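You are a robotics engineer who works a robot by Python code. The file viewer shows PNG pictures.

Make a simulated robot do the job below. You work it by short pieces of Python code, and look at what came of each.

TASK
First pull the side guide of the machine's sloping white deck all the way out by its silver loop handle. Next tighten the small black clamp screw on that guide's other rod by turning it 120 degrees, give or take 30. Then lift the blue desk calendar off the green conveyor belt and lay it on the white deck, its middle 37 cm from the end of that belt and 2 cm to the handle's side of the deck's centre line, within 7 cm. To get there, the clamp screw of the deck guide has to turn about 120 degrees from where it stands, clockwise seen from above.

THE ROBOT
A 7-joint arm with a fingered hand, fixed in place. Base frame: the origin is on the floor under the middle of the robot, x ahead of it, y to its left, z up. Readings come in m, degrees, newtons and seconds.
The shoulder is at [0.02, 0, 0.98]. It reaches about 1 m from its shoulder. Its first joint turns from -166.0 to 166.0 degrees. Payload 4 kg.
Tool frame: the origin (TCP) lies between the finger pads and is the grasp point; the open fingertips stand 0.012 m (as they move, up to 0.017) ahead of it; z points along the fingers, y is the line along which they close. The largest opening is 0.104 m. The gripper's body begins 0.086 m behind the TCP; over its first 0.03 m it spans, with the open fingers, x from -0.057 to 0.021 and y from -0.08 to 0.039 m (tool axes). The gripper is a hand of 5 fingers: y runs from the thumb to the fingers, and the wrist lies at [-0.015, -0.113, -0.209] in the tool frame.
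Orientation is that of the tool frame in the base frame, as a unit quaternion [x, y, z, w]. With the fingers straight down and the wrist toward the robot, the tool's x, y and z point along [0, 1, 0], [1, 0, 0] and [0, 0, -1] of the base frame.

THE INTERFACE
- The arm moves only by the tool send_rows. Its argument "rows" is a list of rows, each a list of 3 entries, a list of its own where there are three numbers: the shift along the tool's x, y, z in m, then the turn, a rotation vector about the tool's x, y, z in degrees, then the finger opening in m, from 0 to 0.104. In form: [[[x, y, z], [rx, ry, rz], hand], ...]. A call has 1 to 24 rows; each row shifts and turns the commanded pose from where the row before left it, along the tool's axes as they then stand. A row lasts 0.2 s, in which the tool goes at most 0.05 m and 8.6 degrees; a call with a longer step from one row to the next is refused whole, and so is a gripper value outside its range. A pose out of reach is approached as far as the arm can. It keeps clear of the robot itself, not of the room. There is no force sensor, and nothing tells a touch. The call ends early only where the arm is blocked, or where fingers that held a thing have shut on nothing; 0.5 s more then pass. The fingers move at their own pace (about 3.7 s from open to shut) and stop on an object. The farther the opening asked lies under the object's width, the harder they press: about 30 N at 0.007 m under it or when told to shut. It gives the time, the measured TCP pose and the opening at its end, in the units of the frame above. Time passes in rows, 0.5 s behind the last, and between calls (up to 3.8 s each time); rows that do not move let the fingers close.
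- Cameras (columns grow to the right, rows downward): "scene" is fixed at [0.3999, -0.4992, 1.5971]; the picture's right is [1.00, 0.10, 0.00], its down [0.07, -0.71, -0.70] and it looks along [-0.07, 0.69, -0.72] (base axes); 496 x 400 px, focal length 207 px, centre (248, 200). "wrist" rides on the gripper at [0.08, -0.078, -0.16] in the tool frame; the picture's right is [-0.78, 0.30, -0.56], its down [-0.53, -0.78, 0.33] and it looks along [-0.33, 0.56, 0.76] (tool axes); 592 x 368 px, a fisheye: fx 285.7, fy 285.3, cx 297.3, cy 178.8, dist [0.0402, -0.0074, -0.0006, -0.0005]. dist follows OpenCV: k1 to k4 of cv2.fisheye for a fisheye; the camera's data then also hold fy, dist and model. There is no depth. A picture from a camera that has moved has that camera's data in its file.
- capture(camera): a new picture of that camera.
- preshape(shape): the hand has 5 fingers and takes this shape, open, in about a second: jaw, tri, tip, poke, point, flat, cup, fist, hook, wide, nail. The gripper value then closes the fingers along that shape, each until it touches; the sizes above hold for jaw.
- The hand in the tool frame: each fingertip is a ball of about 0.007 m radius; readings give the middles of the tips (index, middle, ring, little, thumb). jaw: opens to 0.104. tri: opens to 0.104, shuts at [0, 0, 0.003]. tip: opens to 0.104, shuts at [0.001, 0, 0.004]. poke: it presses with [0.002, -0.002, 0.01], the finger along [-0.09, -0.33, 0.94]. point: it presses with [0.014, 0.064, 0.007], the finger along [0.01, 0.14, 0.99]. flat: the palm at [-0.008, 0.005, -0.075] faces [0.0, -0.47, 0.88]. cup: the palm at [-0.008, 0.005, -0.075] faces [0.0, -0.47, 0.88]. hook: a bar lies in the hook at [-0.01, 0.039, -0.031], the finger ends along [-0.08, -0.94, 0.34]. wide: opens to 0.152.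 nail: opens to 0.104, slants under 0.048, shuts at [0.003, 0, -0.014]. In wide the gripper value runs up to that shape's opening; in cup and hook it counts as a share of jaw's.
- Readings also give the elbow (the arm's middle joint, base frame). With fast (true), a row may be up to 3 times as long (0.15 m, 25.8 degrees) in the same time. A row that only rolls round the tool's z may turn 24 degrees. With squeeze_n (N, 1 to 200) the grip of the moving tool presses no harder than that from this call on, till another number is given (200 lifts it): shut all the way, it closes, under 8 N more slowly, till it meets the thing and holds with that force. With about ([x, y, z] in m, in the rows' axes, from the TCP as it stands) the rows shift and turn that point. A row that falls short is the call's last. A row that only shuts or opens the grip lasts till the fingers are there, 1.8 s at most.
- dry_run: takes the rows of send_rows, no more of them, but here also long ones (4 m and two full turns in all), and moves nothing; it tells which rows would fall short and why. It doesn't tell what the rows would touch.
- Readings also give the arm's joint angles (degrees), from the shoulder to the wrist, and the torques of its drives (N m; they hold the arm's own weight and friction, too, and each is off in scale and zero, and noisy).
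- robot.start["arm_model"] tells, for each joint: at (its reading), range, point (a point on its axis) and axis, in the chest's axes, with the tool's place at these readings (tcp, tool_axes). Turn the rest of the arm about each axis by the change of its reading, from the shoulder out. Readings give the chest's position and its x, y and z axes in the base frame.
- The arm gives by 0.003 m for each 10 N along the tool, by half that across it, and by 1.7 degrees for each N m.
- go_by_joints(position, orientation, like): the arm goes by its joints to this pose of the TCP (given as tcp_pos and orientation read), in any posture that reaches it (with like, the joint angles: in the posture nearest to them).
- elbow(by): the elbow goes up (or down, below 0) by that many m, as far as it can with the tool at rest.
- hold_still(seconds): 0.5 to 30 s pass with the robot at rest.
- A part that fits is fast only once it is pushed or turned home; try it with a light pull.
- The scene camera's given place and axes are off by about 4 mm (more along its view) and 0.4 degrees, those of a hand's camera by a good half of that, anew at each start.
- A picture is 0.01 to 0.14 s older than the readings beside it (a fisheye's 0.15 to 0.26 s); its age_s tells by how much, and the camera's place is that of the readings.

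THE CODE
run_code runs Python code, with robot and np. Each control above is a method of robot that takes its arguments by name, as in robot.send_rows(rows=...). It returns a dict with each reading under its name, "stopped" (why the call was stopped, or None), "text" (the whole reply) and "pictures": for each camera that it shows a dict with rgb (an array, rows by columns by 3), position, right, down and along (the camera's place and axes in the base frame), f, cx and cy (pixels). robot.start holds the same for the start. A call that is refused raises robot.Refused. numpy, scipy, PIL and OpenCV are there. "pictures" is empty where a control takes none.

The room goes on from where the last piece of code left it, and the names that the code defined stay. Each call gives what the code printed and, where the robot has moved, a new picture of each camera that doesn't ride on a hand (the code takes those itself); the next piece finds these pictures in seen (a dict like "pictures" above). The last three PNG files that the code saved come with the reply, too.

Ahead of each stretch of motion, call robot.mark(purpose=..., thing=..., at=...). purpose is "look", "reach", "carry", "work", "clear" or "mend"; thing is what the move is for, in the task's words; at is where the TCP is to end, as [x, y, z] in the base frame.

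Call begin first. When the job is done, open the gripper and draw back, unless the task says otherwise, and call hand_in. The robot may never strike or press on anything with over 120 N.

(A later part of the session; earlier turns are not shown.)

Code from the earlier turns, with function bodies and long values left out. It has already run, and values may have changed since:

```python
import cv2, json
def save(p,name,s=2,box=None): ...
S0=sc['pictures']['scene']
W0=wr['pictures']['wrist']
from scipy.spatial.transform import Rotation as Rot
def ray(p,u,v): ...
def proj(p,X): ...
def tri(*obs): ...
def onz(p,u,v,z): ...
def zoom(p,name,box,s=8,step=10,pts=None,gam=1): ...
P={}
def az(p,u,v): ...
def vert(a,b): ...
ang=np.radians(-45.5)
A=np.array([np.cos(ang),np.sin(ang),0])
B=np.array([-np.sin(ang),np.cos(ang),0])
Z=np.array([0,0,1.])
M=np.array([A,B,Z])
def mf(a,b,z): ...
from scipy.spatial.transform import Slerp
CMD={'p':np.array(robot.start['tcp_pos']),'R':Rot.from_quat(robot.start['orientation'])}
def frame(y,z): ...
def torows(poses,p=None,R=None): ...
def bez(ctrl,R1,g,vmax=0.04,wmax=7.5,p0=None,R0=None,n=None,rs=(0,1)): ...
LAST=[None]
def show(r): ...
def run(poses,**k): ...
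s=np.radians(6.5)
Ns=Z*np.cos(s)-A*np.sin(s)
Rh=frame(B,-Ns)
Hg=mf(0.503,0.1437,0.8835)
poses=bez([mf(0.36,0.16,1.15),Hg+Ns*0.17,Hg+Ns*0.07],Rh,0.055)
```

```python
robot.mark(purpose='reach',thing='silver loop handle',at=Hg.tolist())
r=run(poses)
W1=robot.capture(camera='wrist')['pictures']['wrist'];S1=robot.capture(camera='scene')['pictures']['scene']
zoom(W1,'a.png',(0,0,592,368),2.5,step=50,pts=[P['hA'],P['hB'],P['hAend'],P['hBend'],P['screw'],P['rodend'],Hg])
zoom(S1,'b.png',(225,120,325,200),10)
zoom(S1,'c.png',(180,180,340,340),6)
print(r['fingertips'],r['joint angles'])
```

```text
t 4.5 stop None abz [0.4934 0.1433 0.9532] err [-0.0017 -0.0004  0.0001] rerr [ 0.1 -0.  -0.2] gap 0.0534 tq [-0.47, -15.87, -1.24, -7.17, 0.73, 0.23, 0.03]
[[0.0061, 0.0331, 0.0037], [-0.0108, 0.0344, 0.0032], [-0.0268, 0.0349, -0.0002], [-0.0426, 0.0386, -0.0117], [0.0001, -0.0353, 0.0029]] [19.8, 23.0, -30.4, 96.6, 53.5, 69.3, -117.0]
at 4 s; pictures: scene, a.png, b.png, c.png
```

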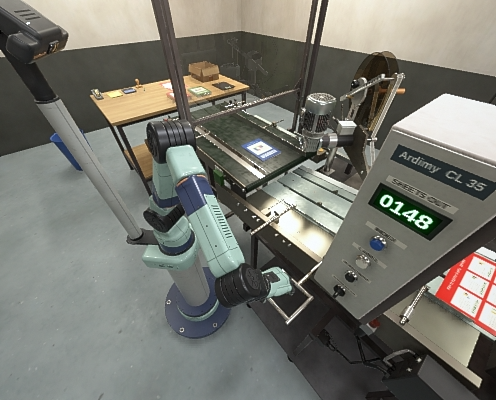

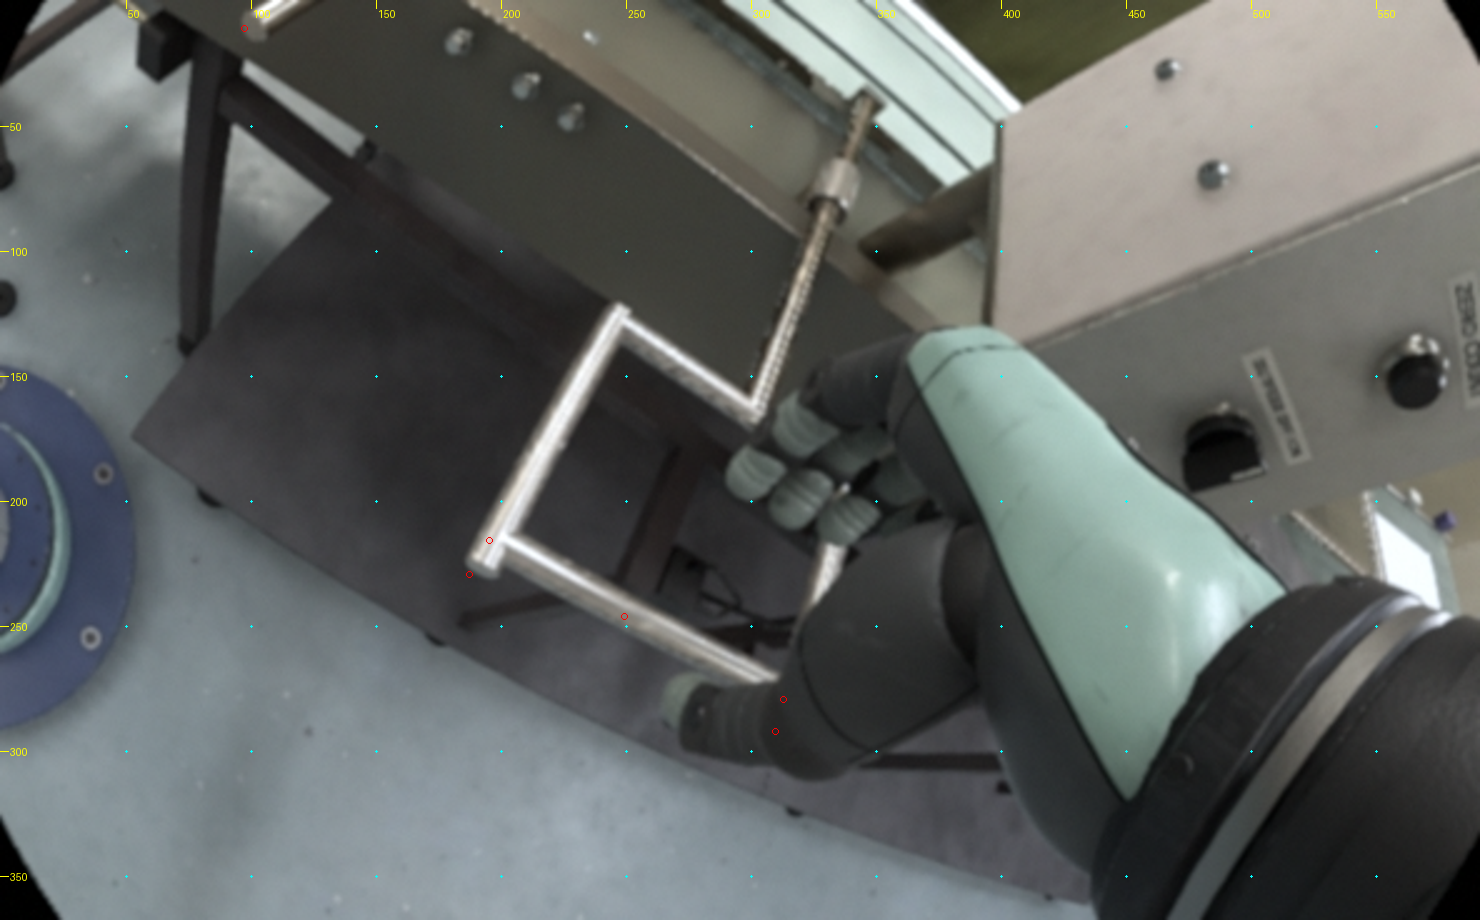

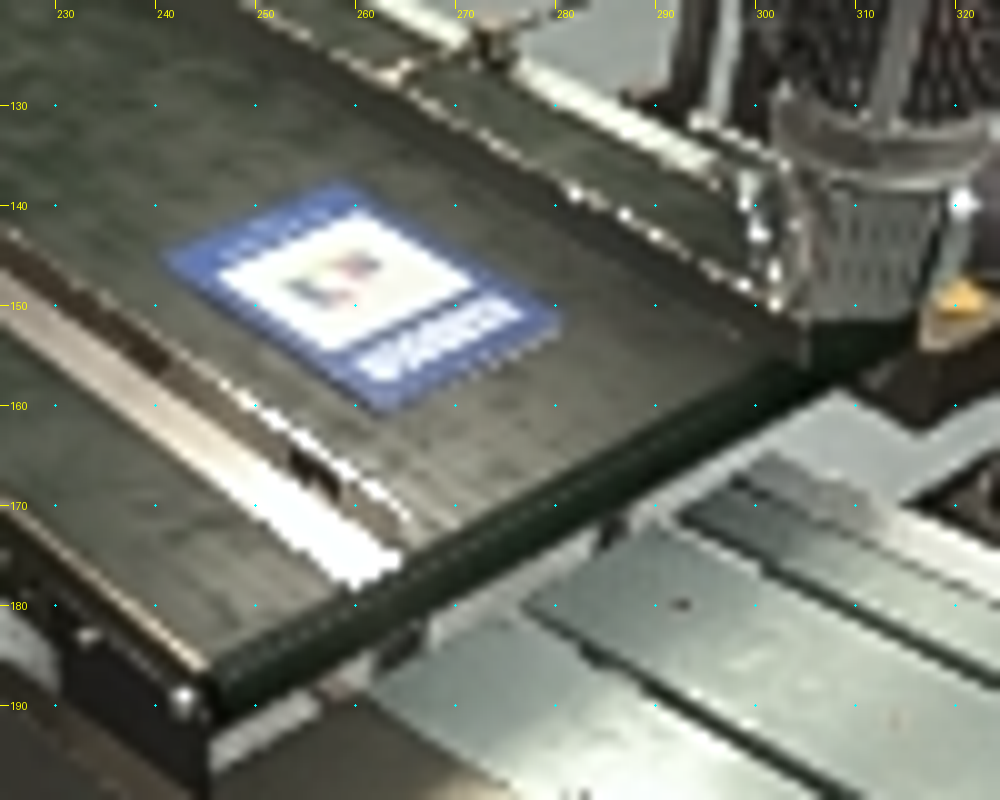

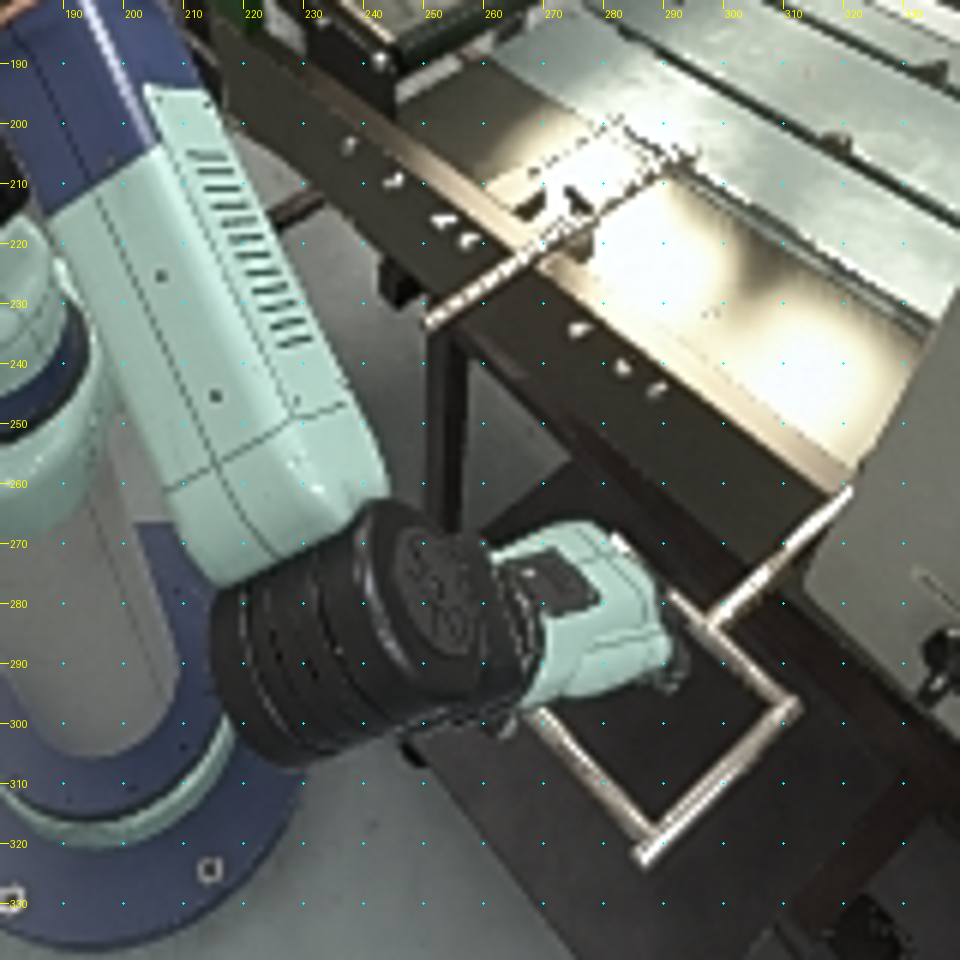

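```python
for n,o in [('hA',[(S0,260.7,288.3),(W0,320.3,338.3),(W1,198.5,214.3)]),('hA',[(W0,320.3,338.3),(W1,198.5,214.3)]),('hAend',[(W0,322.3,344.5),(W1,192.7,227)]),('inner',[(S0,282,269.7),(W1,246.5,126.5)]),('T',[(S0,298,283.7),(W1,301.3,164)]),('sleeve2out',[(W0,305.5,209.5),(W1,330.5,82.5)]),('rod2in',[(W0,282,147),(W1,346.5,40.5)]),('bolt',[(W0,208.6,264),(W1,182.5,17)])]:
    X,e=tri(*o);print(n,(M@X).round(4),e)
zoom(W1,'a.png',(260,0,420,120),7)
```

```text
hA [0.4496 0.1442 0.8787] [0.0019, 0.0007, 0.0018]
hA [0.45   0.1451 0.8789] [0.0009, 0.0009]
hAend [0.4491 0.132  0.8808] [0.002, 0.002]
inner [0.4488 0.2448 0.8852] [0.0007, 0.0007]
T [0.52   0.2496 0.8889] [0.0005, 0.0005]
sleeve2out [0.5181 0.4055 0.888 ] [0.0002, 0.0002]
rod2in [0.5185 0.5517 0.885 ] [0.0006, 0.0006]
bolt [0.3037 0.3641 0.8341] [0.0015, 0.0015]
at 4 s; pictures: a.png
```

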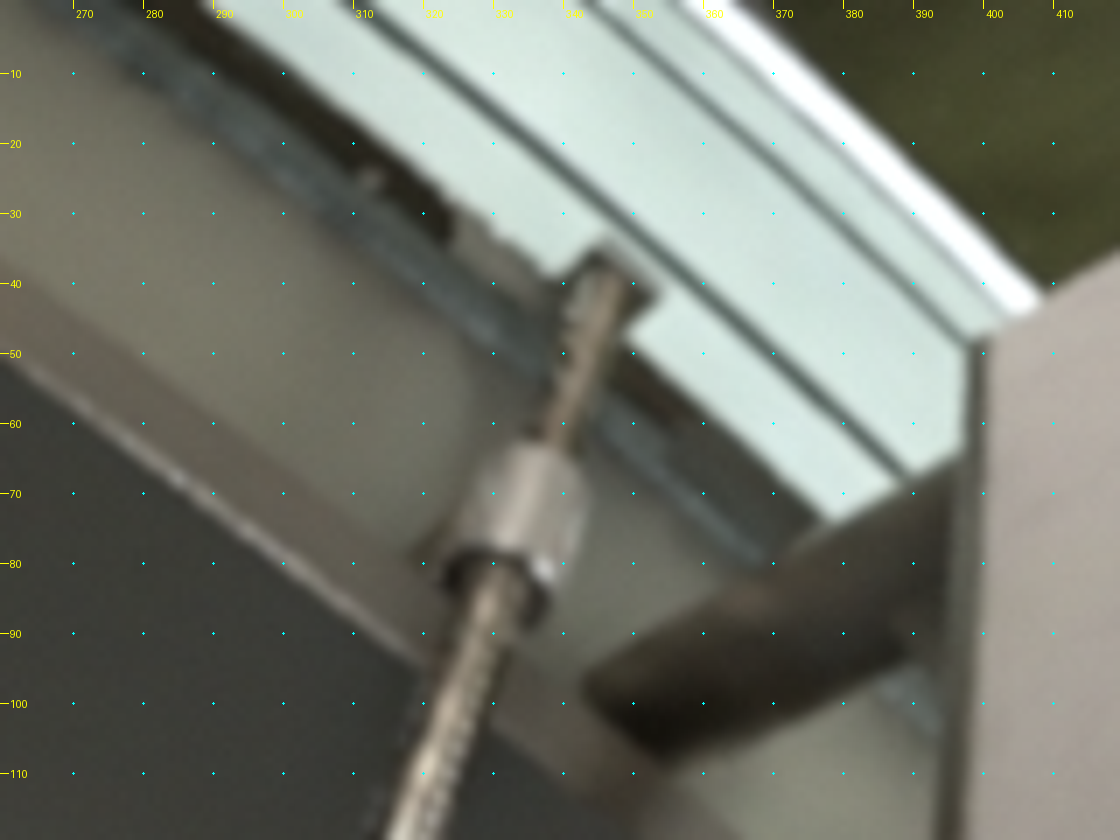

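```python
s=np.radians(7.5);As=A*np.cos(s)+Z*np.sin(s);Ns=Z*np.cos(s)-A*np.sin(s)
Rh=frame(B,-Ns);Hg=mf(0.504,0.1445,0.882)
robot.mark(purpose='reach',thing='silver loop handle',at=Hg.tolist())
poses=bez([Hg],Rh,0.035,vmax=0.02)+[(Hg,Rh,0.0)]
r=run(poses,squeeze_n=25)
W2=robot.capture(camera='wrist')['pictures']['wrist']
zoom(W2,'a.png',(0,0,592,368),2.5,step=50)
print(r['fingertips'])
```

```text
t 8.1 stop None abz [0.505  0.1471 0.8787] err [ 0.001   0.0026 -0.0033] rerr [-0.2 -0.5  0.5] gap 0.0 tq [2.46, -19.1, -3.71, -6.38, 0.54, 0.44, 0.45]
[[0.0089, 0.0057, 0.0038], [-0.0109, 0.0032, 0.0043], [-0.0286, 0.0087, 0.0005], [-0.0431, 0.0063, -0.0112], [0.0009, -0.0096, 0.0018]]
at 8 s; pictures: scene, a.png
```

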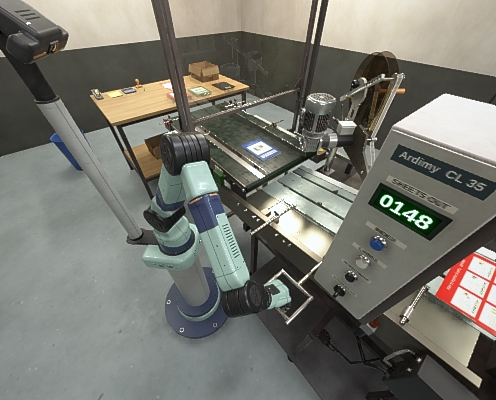

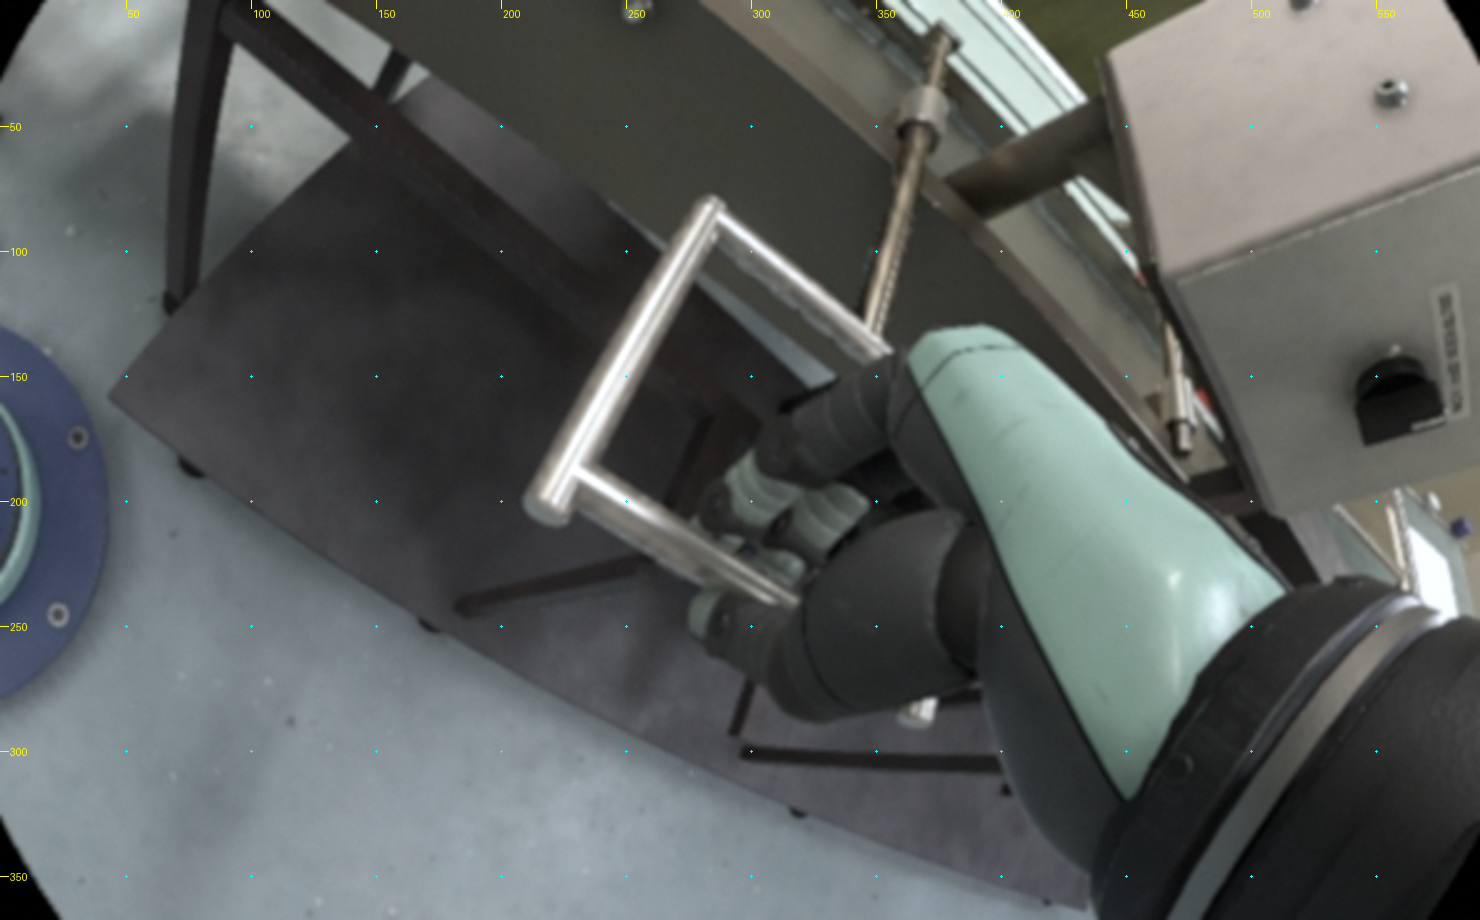

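```python
robot.mark(purpose='work',thing='side guide, by its silver loop handle',at=(Hg-B*0.08).tolist())
prev=(M@np.array(r['tcp_pos']))[1]
for i in range(4):
    p=CMD['p']-(Z*0.0015 if i==0 else 0)
    r=run([(p-B*0.006,Rh,0.0),(p-B*0.012,Rh,0.0)])
    b=(M@np.array(r['tcp_pos']))[1];print('  moved',round(prev-b,4),r['fingertips'][1],r['fingertips'][4])
    if r['stopped'] or prev-b<0.0085 or r['finger_gap']>0.006: break
    prev=b
W3=robot.capture(camera='wrist')['pictures']['wrist']
zoom(W3,'a.png',(0,0,592,368),2.5,step=50)
```

```text
t 9.1 stop None abz [0.5043 0.1377 0.8785] err [ 0.0003  0.0052 -0.002 ] rerr [-0.2 -0.5  0.8] gap 0.0 tq [6.17, -17.96, -7.06, -4.84, -1.17, 0.09, 0.5]
  moved 0.0094 [-0.0104, 0.005, 0.0042] [0.0, -0.0087, 0.0017]
t 10.0 stop None abz [0.5051 0.1273 0.8793] err [ 0.0011  0.0068 -0.0012] rerr [-0.  -0.3  0.7] gap 0.0 tq [6.21, -17.53, -7.06, -5.5, -0.99, -0.1, 0.38]
  moved 0.0104 [-0.0105, 0.0049, 0.0054] [-0.0002, -0.0077, 0.003]
t 10.9 stop None abz [0.5042 0.1145 0.8778] err [ 0.0002  0.006  -0.0027] rerr [-0.3 -0.2  0.5] gap 0.0 tq [5.98, -18.37, -7.11, -5.47, -1.12, 0.25, 0.3]
  moved 0.0128 [-0.0105, 0.0049, 0.0054] [0.0005, -0.0072, 0.0024]
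t 11.7 stop None abz [0.504  0.1014 0.8781] err [ 0.      0.0049 -0.0024] rerr [-0.1 -0.1  0.3] gap 0.0 tq [6.24, -18.45, -7.25, -6.6, -0.92, -0.17, 0.15]
  moved 0.0131 [-0.0105, 0.0049, 0.0054] [0.0004, -0.0071, 0.0004]
at 12 s; pictures: scene, a.png
```

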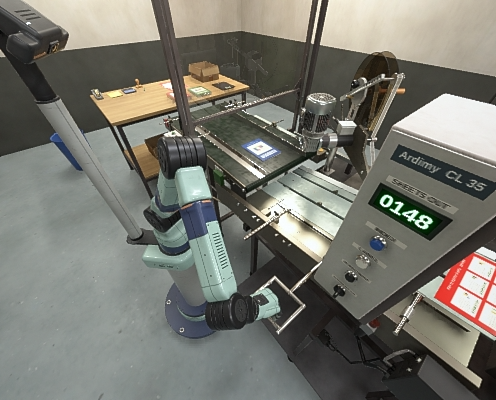

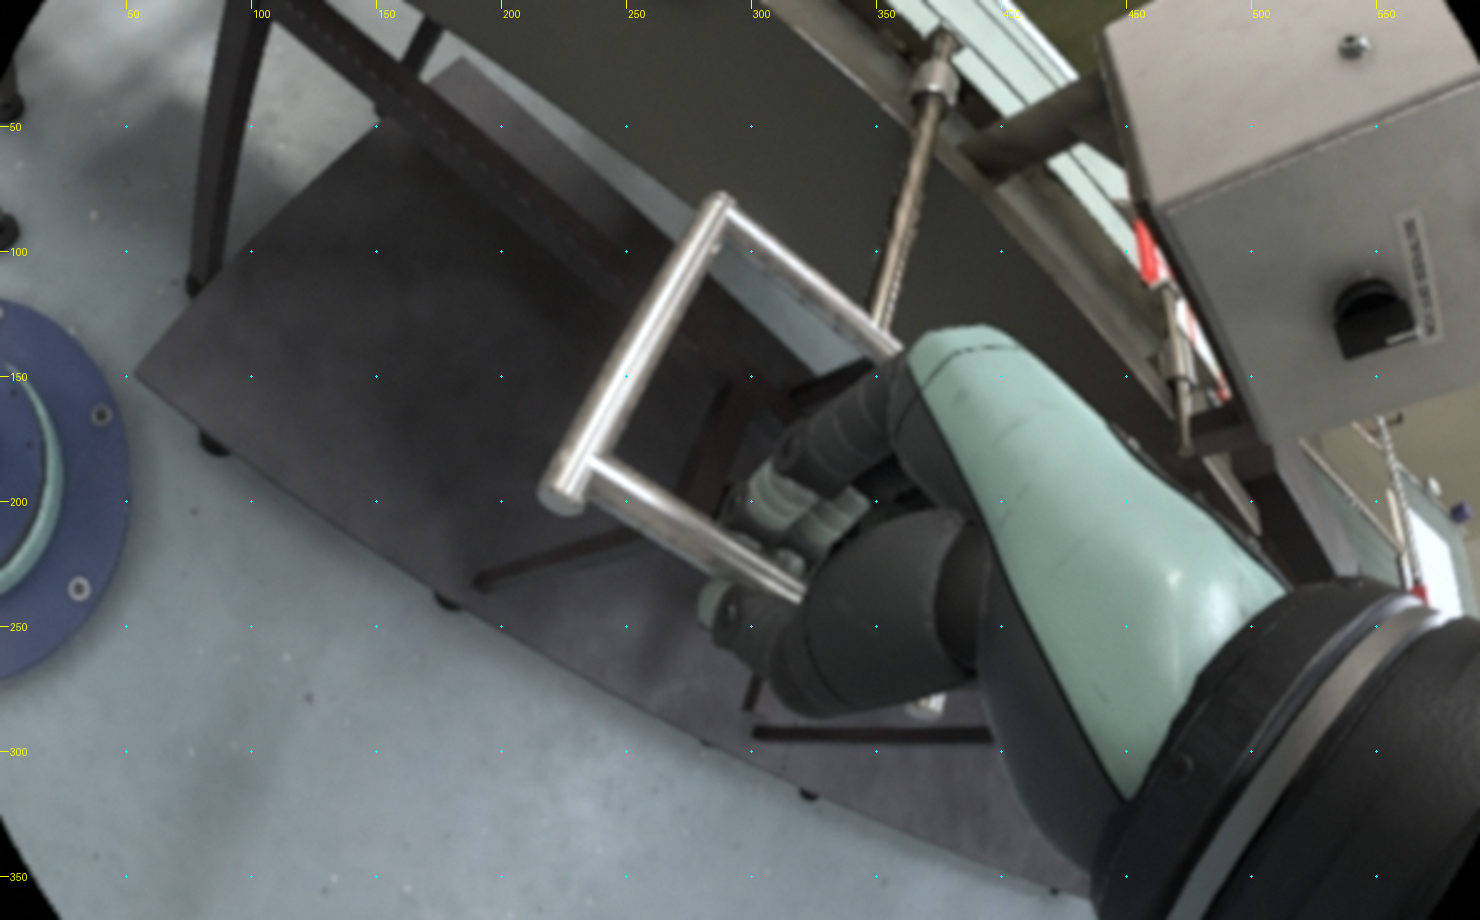

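```python
prev=(M@np.array(r['tcp_pos']))[1]
for i in range(6):
    p=CMD['p']
    r=run([(p-B*0.006,Rh,0.0),(p-B*0.012,Rh,0.0)])
    b=(M@np.array(r['tcp_pos']))[1];print('  moved',round(prev-b,4),r['fingertips'][1],r['fingertips'][4])
    if r['stopped'] or prev-b<0.0088 or r['finger_gap']>0.004 or r['joint torques'][0]>9: break
    prev=b
W4=robot.capture(camera='wrist')['pictures']['wrist']
zoom(W4,'a.png',(0,0,592,368),2.5,step=50)
```

```text
t 12.7 stop None abz [0.505  0.0912 0.879 ] err [ 0.001   0.0067 -0.0015] rerr [-0.1 -0.1  0.4] gap 0.0 tq [6.1, -19.16, -7.22, -6.28, -0.93, -0.19, 0.18]
  moved 0.0102 [-0.0105, 0.0049, 0.0054] [0.0004, -0.0071, 0.0004]
t 13.7 stop None abz [0.5058 0.0804 0.8781] err [ 0.0018  0.0079 -0.0024] rerr [-0.  -0.3  0.7] gap 0.0008 tq [9.56, -20.6, -10.23, -7.46, -1.29, -1.22, 0.23]
  moved 0.0107 [-0.01, 0.0057, 0.005] [-0.0009, -0.0041, -0.0001]
at 14 s; pictures: scene, a.png
```

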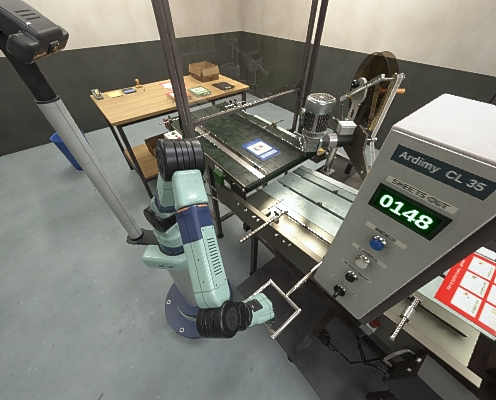

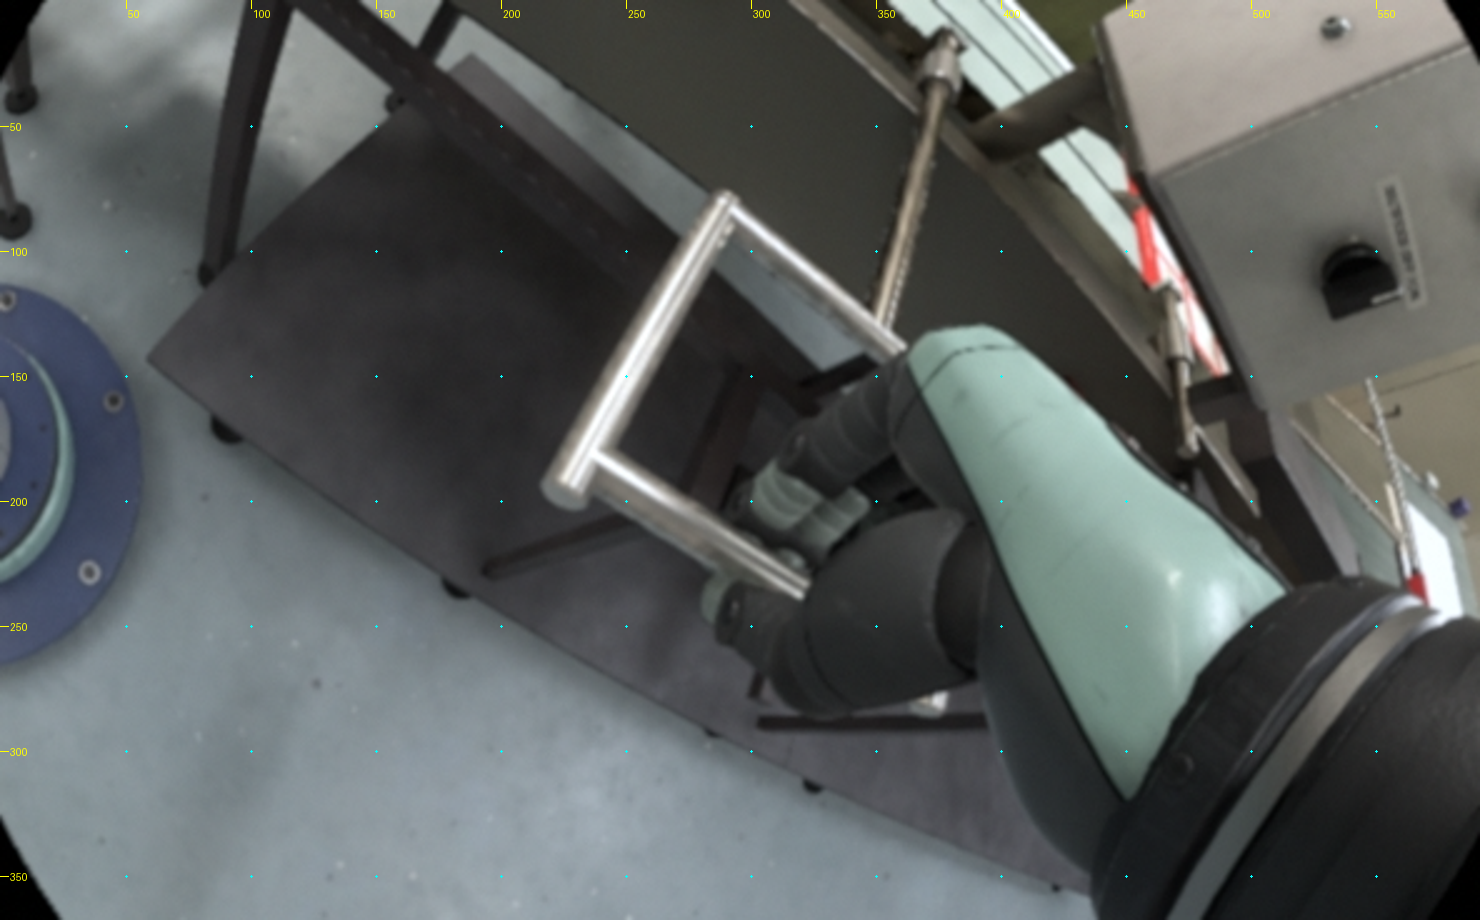

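```python
S4=seen['scene']
r=run([(CMD['p']-B*0.005,Rh,0.0)]);print(r['fingertips'])
W5=robot.capture(camera='wrist')['pictures']['wrist'];S5=robot.capture(camera='scene')['pictures']['scene']
def track(pa,pb,u,v,h=10,sr=15):
    ga=cv2.cvtColor(pa['rgb'],cv2.COLOR_RGB2GRAY);gb=cv2.cvtColor(pb['rgb'],cv2.COLOR_RGB2GRAY)
    q,st,_=cv2.calcOpticalFlowPyrLK(ga,gb,np.array([[[u,v]]],np.float32),None,winSize=(2*h+1,2*h+1),maxLevel=1);return q[0,0]
for W in (W2,W3,W4,W5):
    q=track(W4,W,231,182);q2=track(W4,W,289,83);print(q,(M@onz(W,*q,0.879)).round(4),(M@onz(W,*q2,0.879)).round(4))
print(track(S4,S5,241,240,5),track(S4,S5,272,337,6))
zoom(S5,'a.png',(225,185,335,350),7)
```

```text
t 14.3 stop None abz [0.5034 0.0793 0.8769] err [-0.0006  0.0118 -0.0036] rerr [ 0.1 -0.6  1.1] gap 0.0008 tq [13.58, -19.03, -13.72, -6.36, -2.81, -2.03, 0.32]
[[0.0028, 0.0106, 0.0046], [-0.0088, 0.007, 0.0048], [-0.0272, 0.0128, 0.0013], [-0.0429, 0.0139, -0.0124], [0.0005, -0.0039, -0.0005]]
[223.5107  188.50522] [0.4481 0.143  0.879 ] [0.4483 0.2485 0.879 ]
[229.16968 184.28764] [0.4496 0.1015 0.879 ] [0.4501 0.2067 0.879 ]
[231. 182.] [0.4496 0.0827 0.879 ] [0.4503 0.1883 0.879 ]
[232.19461 180.16731] [0.4498 0.0816 0.879 ] [0.45  0.188 0.879]
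[241.00716 239.9977 ] [272.00726 337.00113]
at 14 s; pictures: scene, a.png
```

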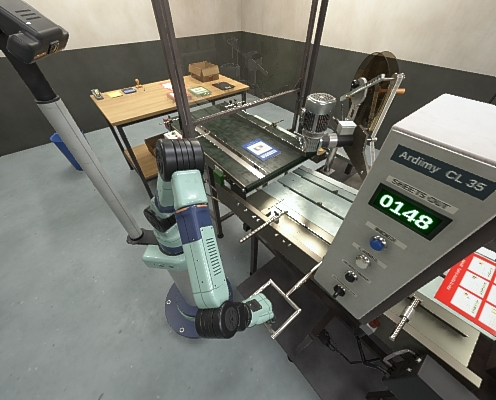

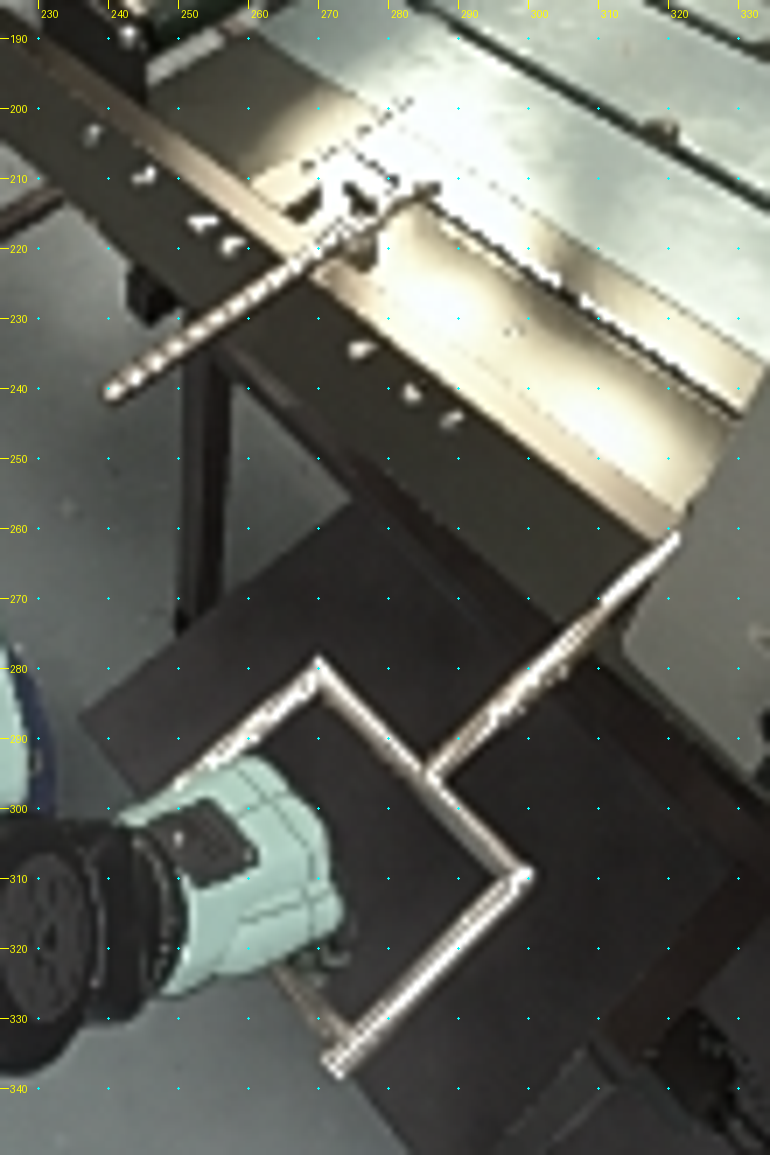

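```python
e1=M@onz(W0,161,241.4,0.879);e2=M@onz(W0,178.8,236.3,0.879);print(e1,e2,np.linalg.norm(e2-e1),np.degrees(np.arctan2(*(e2-e1)[1::-1])))
def yawR(deg):
    t=np.radians(deg);return frame(B*np.cos(t)-A*np.sin(t),-Z)
Sc=mf(0.237,0.422,0.879);Rs=yawR(0)
p1=mf(0.504,0.076,0.8805);p2=mf(0.504,0.083,0.881)
rel=[(p1,Rh,0.04),(p1,Rh,0.04)]
go=bez([p2+Ns*0.16,mf(0.36,0.16,1.03),mf(0.237,0.40,1.06),Sc+Z*0.06],Rs,0.04,p0=p1,R0=Rh)
print(len(go))
test=[go[4],go[9],go[-1],(Sc,Rs,0.04),(Sc,yawR(-60),0.04),(Sc,yawR(-125),0.04),(Sc+Z*.08,yawR(-125),0.04)]
print(robot.dry_run(rows=torows(test))['text'])
for q,_,_ in go: print((M@q).round(3))
```

```text
[0.22164211 0.42202076 0.879     ] [0.25312082 0.42275526 0.879     ] 0.03148728086421165 1.3366497201854939
18
every row is in reach
fingertips at the last pose, as now bent (base frame): [[0.472, 0.117, 0.954], [0.459, 0.118, 0.954], [0.443, 0.109, 0.958], [0.427, 0.107, 0.971], [0.467, 0.13, 0.959]]
[0.502 0.077 0.893]
[0.496 0.08  0.918]
[0.484 0.087 0.947]
[0.469 0.098 0.97 ]
[0.451 0.114 0.988]
[0.43  0.133 1.002]
[0.408 0.156 1.013]
[0.385 0.183 1.02 ]
[0.361 0.212 1.025]
[0.338 0.243 1.027]
[0.315 0.276 1.025]
[0.295 0.308 1.021]
[0.276 0.34  1.014]
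[0.26  0.368 1.003]
[0.248 0.393 0.987]
[0.24  0.411 0.967]
[0.237 0.42  0.948]
[0.237 0.422 0.939]
at 14 s; pictures: scene
```

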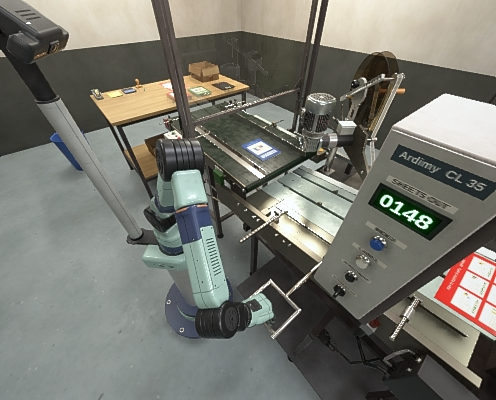

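```python
p1=mf(0.504,0.078,0.8805)
robot.mark(purpose='clear',thing='silver loop handle',at=p1.tolist())
r=run([(p1,Rh,0.02),(p1,Rh,0.042)])
if r['finger_gap']>0.036 and not r['stopped']:
    robot.mark(purpose='reach',thing='black clamp screw',at=Sc.tolist())
    r=run(bez([p2+Ns*0.16,mf(0.36,0.16,1.0),mf(0.235,0.40,1.02),Sc+Z*0.05-A*0.003],Rs,0.042))
W6=robot.capture(camera='wrist')['pictures']['wrist']
zoom(W6,'a.png',(0,0,592,368),2.5,step=50,pts=[Sc])
q=proj(W6,Sc).astype(int);zoom(W6,'b.png',(q[0]-50,q[1]-50,q[0]+50,q[1]+50),10,pts=[Sc],gam=.7)
print(r['joint angles'])
```

```text
t 15.5 stop None abz [0.505  0.0769 0.8797] err [ 0.001  -0.0011 -0.0008] rerr [ 0.1 -0.2 -0.1] gap 0.0424 tq [-0.03, -16.58, -1.28, -6.38, 0.78, 0.51, 0.01]
t 19.6 stop None abz [0.2348 0.4224 0.9292] err [0.0008 0.0004 0.0002] rerr [ 0.1  0.1 -0.1] gap 0.0424 tq [0.63, -11.1, 0.47, -7.44, 0.48, -0.13, -0.03]
[-10.3, 9.8, -5.0, 114.9, 45.5, 33.4, -72.7]
at 20 s; pictures: scene, a.png, b.png
```

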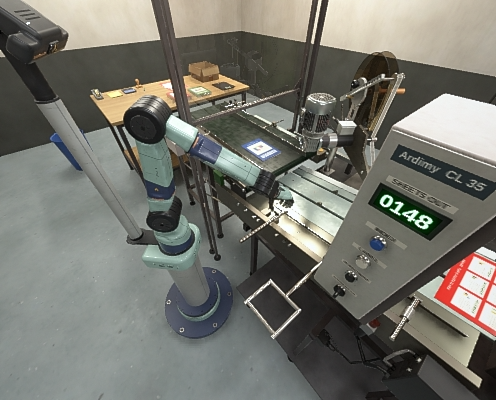

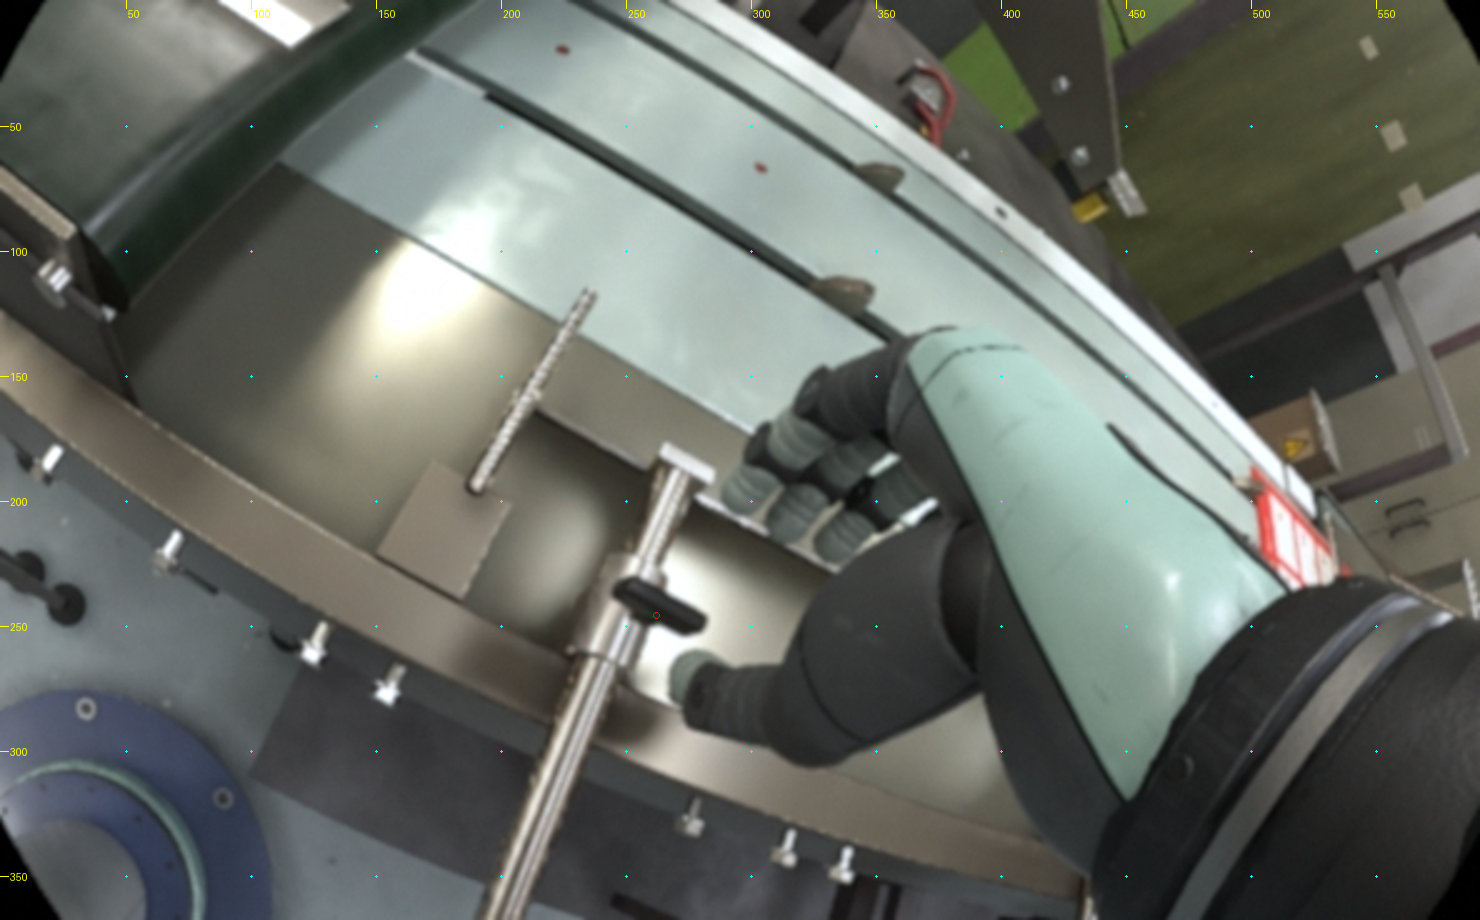

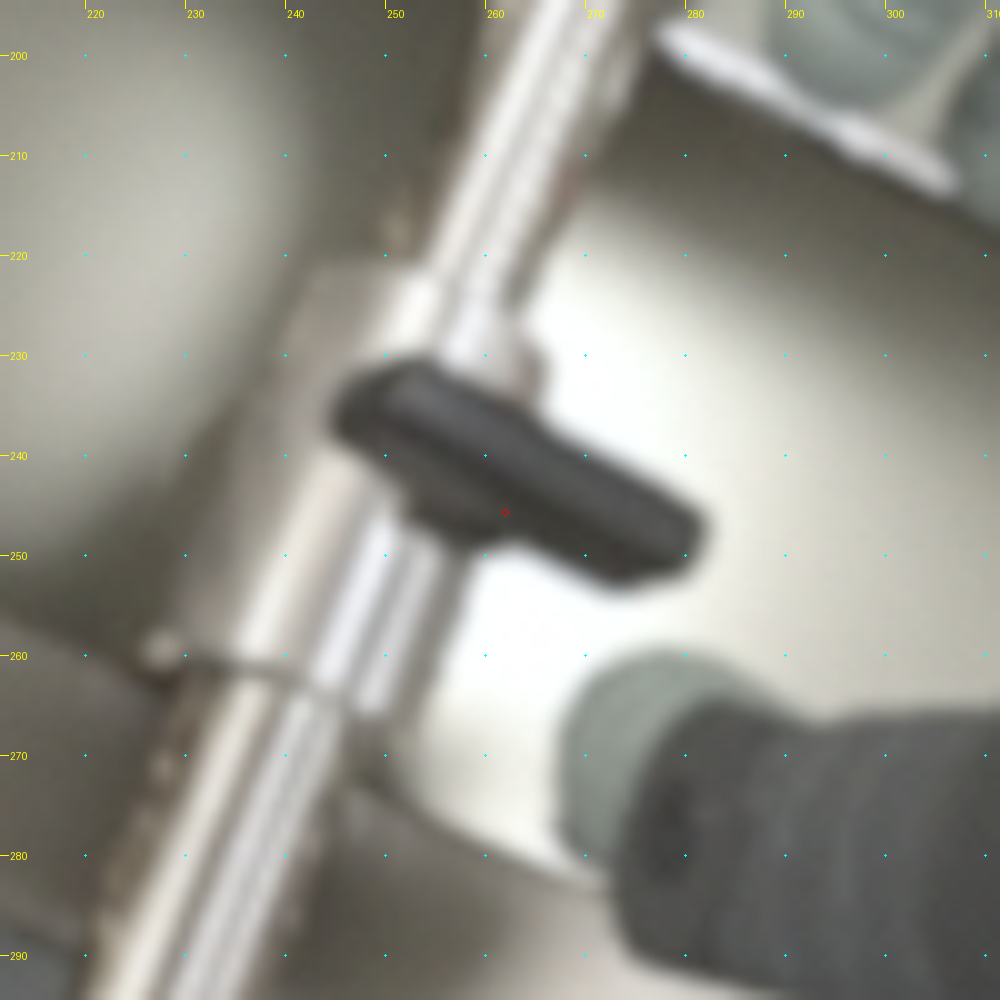

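```python
from scipy.optimize import least_squares
def d25(x,y): return (x/2.5-.5,y/2.5-.5)
OBS={
'hA':[(S0,260.7,288.3),(W0,320.3,338.3),(W1,198.5,214.3)],
'hB':[(S0,289,319.5),(W0,364.5,311)],
'inner':[(S0,282,269.7),(W1,246.5,126.5)],
'T':[(S0,298,283.7),(W1,301.3,164)],
'dot1':[(S0,292.7,179.8),(W0,53.2,108.4),(W6,*d25(562,49))],
'dot2':[(S0,314,191.3),(W0,123,95.8),(W6,*d25(760,168))],
'hole':[(W0,*d25(498,98)),(W6,*d25(1000,212))],
'bolt':[(S0,275,234.5),(W0,208.6,264),(W1,182.5,17),(W6,*d25(691,824))],
'boltb':[(S0,283,240.5),(W0,*d25(577,640)),(W1,*d25(524,87)),(W6,*d25(784,855))],
'boltc':[(S0,288.5,244.7),(W0,*d25(614,629)),(W1,*d25(569,118)),(W6,*d25(842,871))],
'bolt2':[(S0,257,219.7),(W0,142.7,284.5),(W6,*d25(387,693))],
'bolt3':[(S0,252.6,216.5),(W0,126.6,289.5),(W6,*d25(313,652))],
'base1':[(S0,642/3-.5,814/3-.5),(W0,*d25(206,857))],
'base2':[(S0,687/3-.5,882/3-.5),(W0,*d25(324,823)),(W6,*d25(86,708)),(W1,*d25(103,473)),(W2,*d25(77,437)),(W4,*d25(113,400))],
'base3':[(S0,645/3-.5,974/3-.5),(W0,*d25(421,904)),(W6,*d25(222,798)),(W1,*d25(90,637)),(W2,*d25(57,614)),(W4,*d25(89,572))],
'thin':[(W0,112.8,182),(W6,*d25(590,292))],
'thin2':[(W0,125.7,240.5),(W6,*d25(477,487))],
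'rail':[(S0,260,178.5),(W0,27.5,209),(W6,*d25(291,47))],
'shelf':[(S0,235.5,287),(W0,129,317.5),(W1,*d25(132,436)),(W2,*d25(108,396)),(W6,*d25(248,775))],
}
def corr(p,x=None):
    x=CAL if x is None else x
    c=x[:6] if p.get('model')=='fisheye' else x[6:12]
    Rm=np.c_[p['right'],p['down'],p['along']];q=dict(p);q['position']=p['position']+Rm@c[:3]
    Rm=Rm@Rot.from_rotvec(c[3:]).as_matrix();q['right'],q['down'],q['along']=Rm.T;return q
def bundle():
    names=list(OBS);X0=np.concatenate([tri(*OBS[n])[0] for n in names])
    sig=np.array([.0025]*3+[.0045]*3+[.004,.004,.007]+[.007]*3)
    def f(x):
        res=list(x[:12]/sig);cache={}
        for i,n in enumerate(names):
            for p,u,v in OBS[n]:
                if id(p) not in cache: cache[id(p)]=corr(p,x)
                res+=list((proj(cache[id(p)],x[12+3*i:15+3*i])-[u,v])/0.7)
        return np.array(res)
    o=least_squares(f,np.r_[np.zeros(12),X0],loss='soft_l1',x_scale=0.003)
    print('rms',np.sqrt(np.mean(o.fun[12:]**2))*.7,o.x[:12].round(4))
    return o.x[:12],{n:o.x[12+3*i:15+3*i] for i,n in enumerate(names)}
CAL,PX=bundle()
for n in PX: print(n,(M@PX[n]).round(4))
def ctri(*obs):
    X,e=tri(*[(corr(p),u,v) for p,u,v in obs]);return (M@X).round(4),e
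print('screw',ctri((S0,275.7,212.7),(W0,169.9,238.7),(W6,263.5,242.3)),ctri((W0,169.9,238.7),(W6,263.5,242.3)))
print('ends',ctri((W0,161,241.4),(W6,248,234.5)),ctri((W0,178.8,236.3),(W6,279,250)))
print('sleeve ends',ctri((W0,169,252),(W6,239,266)),ctri((W0,164.5,229),(W6,254,229)))
zoom(W0,'a.png',(145,215,195,265),16,step=5);zoom(S0,'b.png',(260,200,295,230),24,step=5)
```

```text
rms 7.47921984335269 [-0.0019 -0.0016 -0.0002  0.0013 -0.0101 -0.0022  0.003  -0.0013 -0.0067
  0.0039 -0.0042 -0.    ]
hA [0.4477 0.1472 0.8716]
hB [0.576  0.1475 0.8836]
inner [0.4452 0.2509 0.8762]
T [0.5182 0.2551 0.8806]
dot1 [0.0504 0.7534 0.7839]
dot2 [0.2083 0.7566 0.8   ]
hole [0.4117 0.9128 0.8258]
bolt [0.2977 0.3674 0.8292]
boltb [0.3423 0.3686 0.8339]
boltc [0.3727 0.3691 0.8375]
bolt2 [0.172  0.3656 0.815 ]
bolt3 [0.1415 0.3653 0.8109]
base1 [-0.1212  0.1874  0.0221]
base2 [ 0.0749  0.1893 -0.0373]
base3 [ 0.186  -0.0136 -0.0535]
thin [0.161  0.553  0.8335]
thin2 [0.1637 0.4458 0.8336]
rail [0.0168 0.5135 0.9004]
shelf [0.1144 0.2359 0.0934]
screw (array([0.2319, 0.4253, 0.8782]), [0.0003, 0.0007, 0.0006]) (array([0.2322, 0.4256, 0.8777]), [0.0006, 0.0006])
ends (array([0.2167, 0.4247, 0.8783]), [0.0009, 0.0009]) (array([0.2475, 0.4257, 0.8788]), [0.0004, 0.0004])
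sleeve ends (array([0.2306, 0.4064, 0.8461]), [0.0014, 0.0014]) (array([0.2358, 0.4501, 0.8311]), [0.0, 0.0])
at 20 s; pictures: a.png, b.png
```

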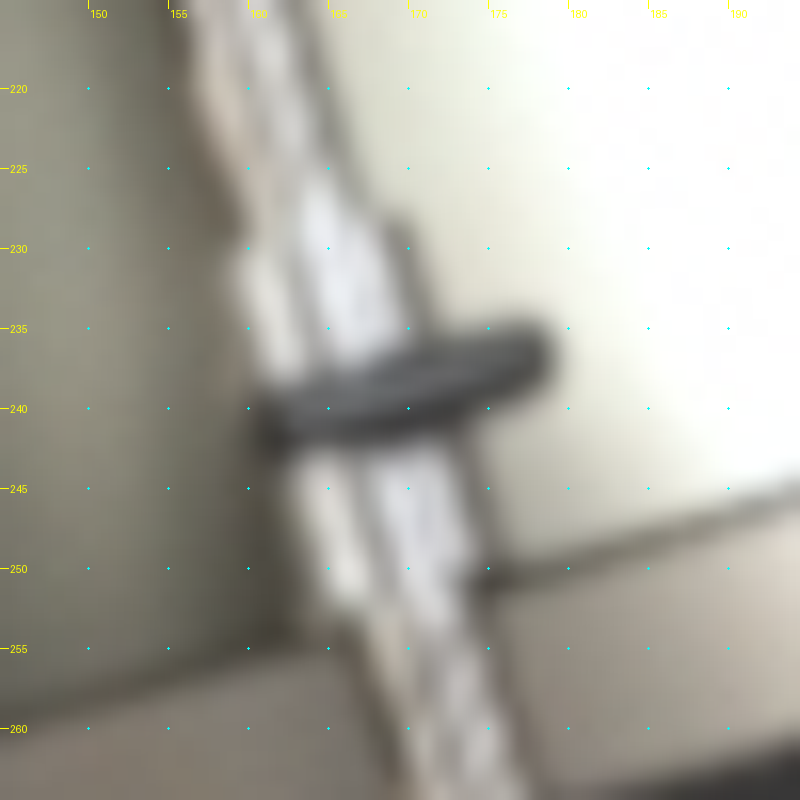

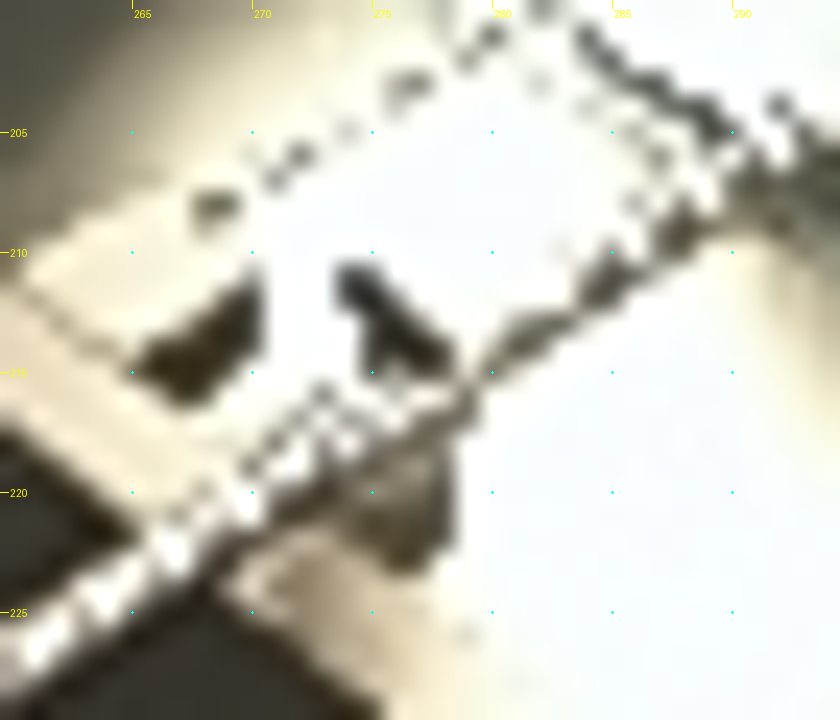

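```python
OBS.pop('base1')
OBS['base2']=[(S0,642/3-.5,814/3-.5),(W0,*d25(324,823)),(W6,*d25(86,708))]
OBS['base3']=[(S0,687/3-.5,882/3-.5),(W0,*d25(421,904)),(W6,*d25(222,798))]
for n,o in [('s1',(S0,642/3-.5,814/3-.5)),('s2',(S0,687/3-.5,882/3-.5)),('s3',(S0,645/3-.5,974/3-.5)),('s4',(S0,545/3-.5,989/3-.5)),('w0a',(W0,*d25(206,857))),('w0b',(W0,*d25(324,823))),('w0c',(W0,*d25(421,904))),('w6a',(W6,*d25(86,708))),('w6b',(W6,*d25(222,798))),('w1a',(W1,*d25(103,473))),('w1b',(W1,*d25(90,637))),('w2a',(W2,*d25(77,437))),('w2b',(W2,*d25(57,614)))]:
    print(n,onz(*o,0.025).round(3))
```

```text
s1 [0.055 0.211 0.025]
s2 [0.202 0.05  0.025]
s3 [ 0.141 -0.155  0.025]
s4 [-0.071 -0.205  0.025]
w0a [0.056 0.208 0.025]
w0b [0.207 0.051 0.025]
w0c [ 0.145 -0.158  0.025]
w6a [0.053 0.215 0.025]
w6b [0.203 0.056 0.025]
w1a [0.209 0.057 0.025]
w1b [ 0.147 -0.153  0.025]
w2a [0.205 0.058 0.025]
w2b [ 0.143 -0.153  0.025]
at 20 s; pictures: none, as the robot has not moved
```

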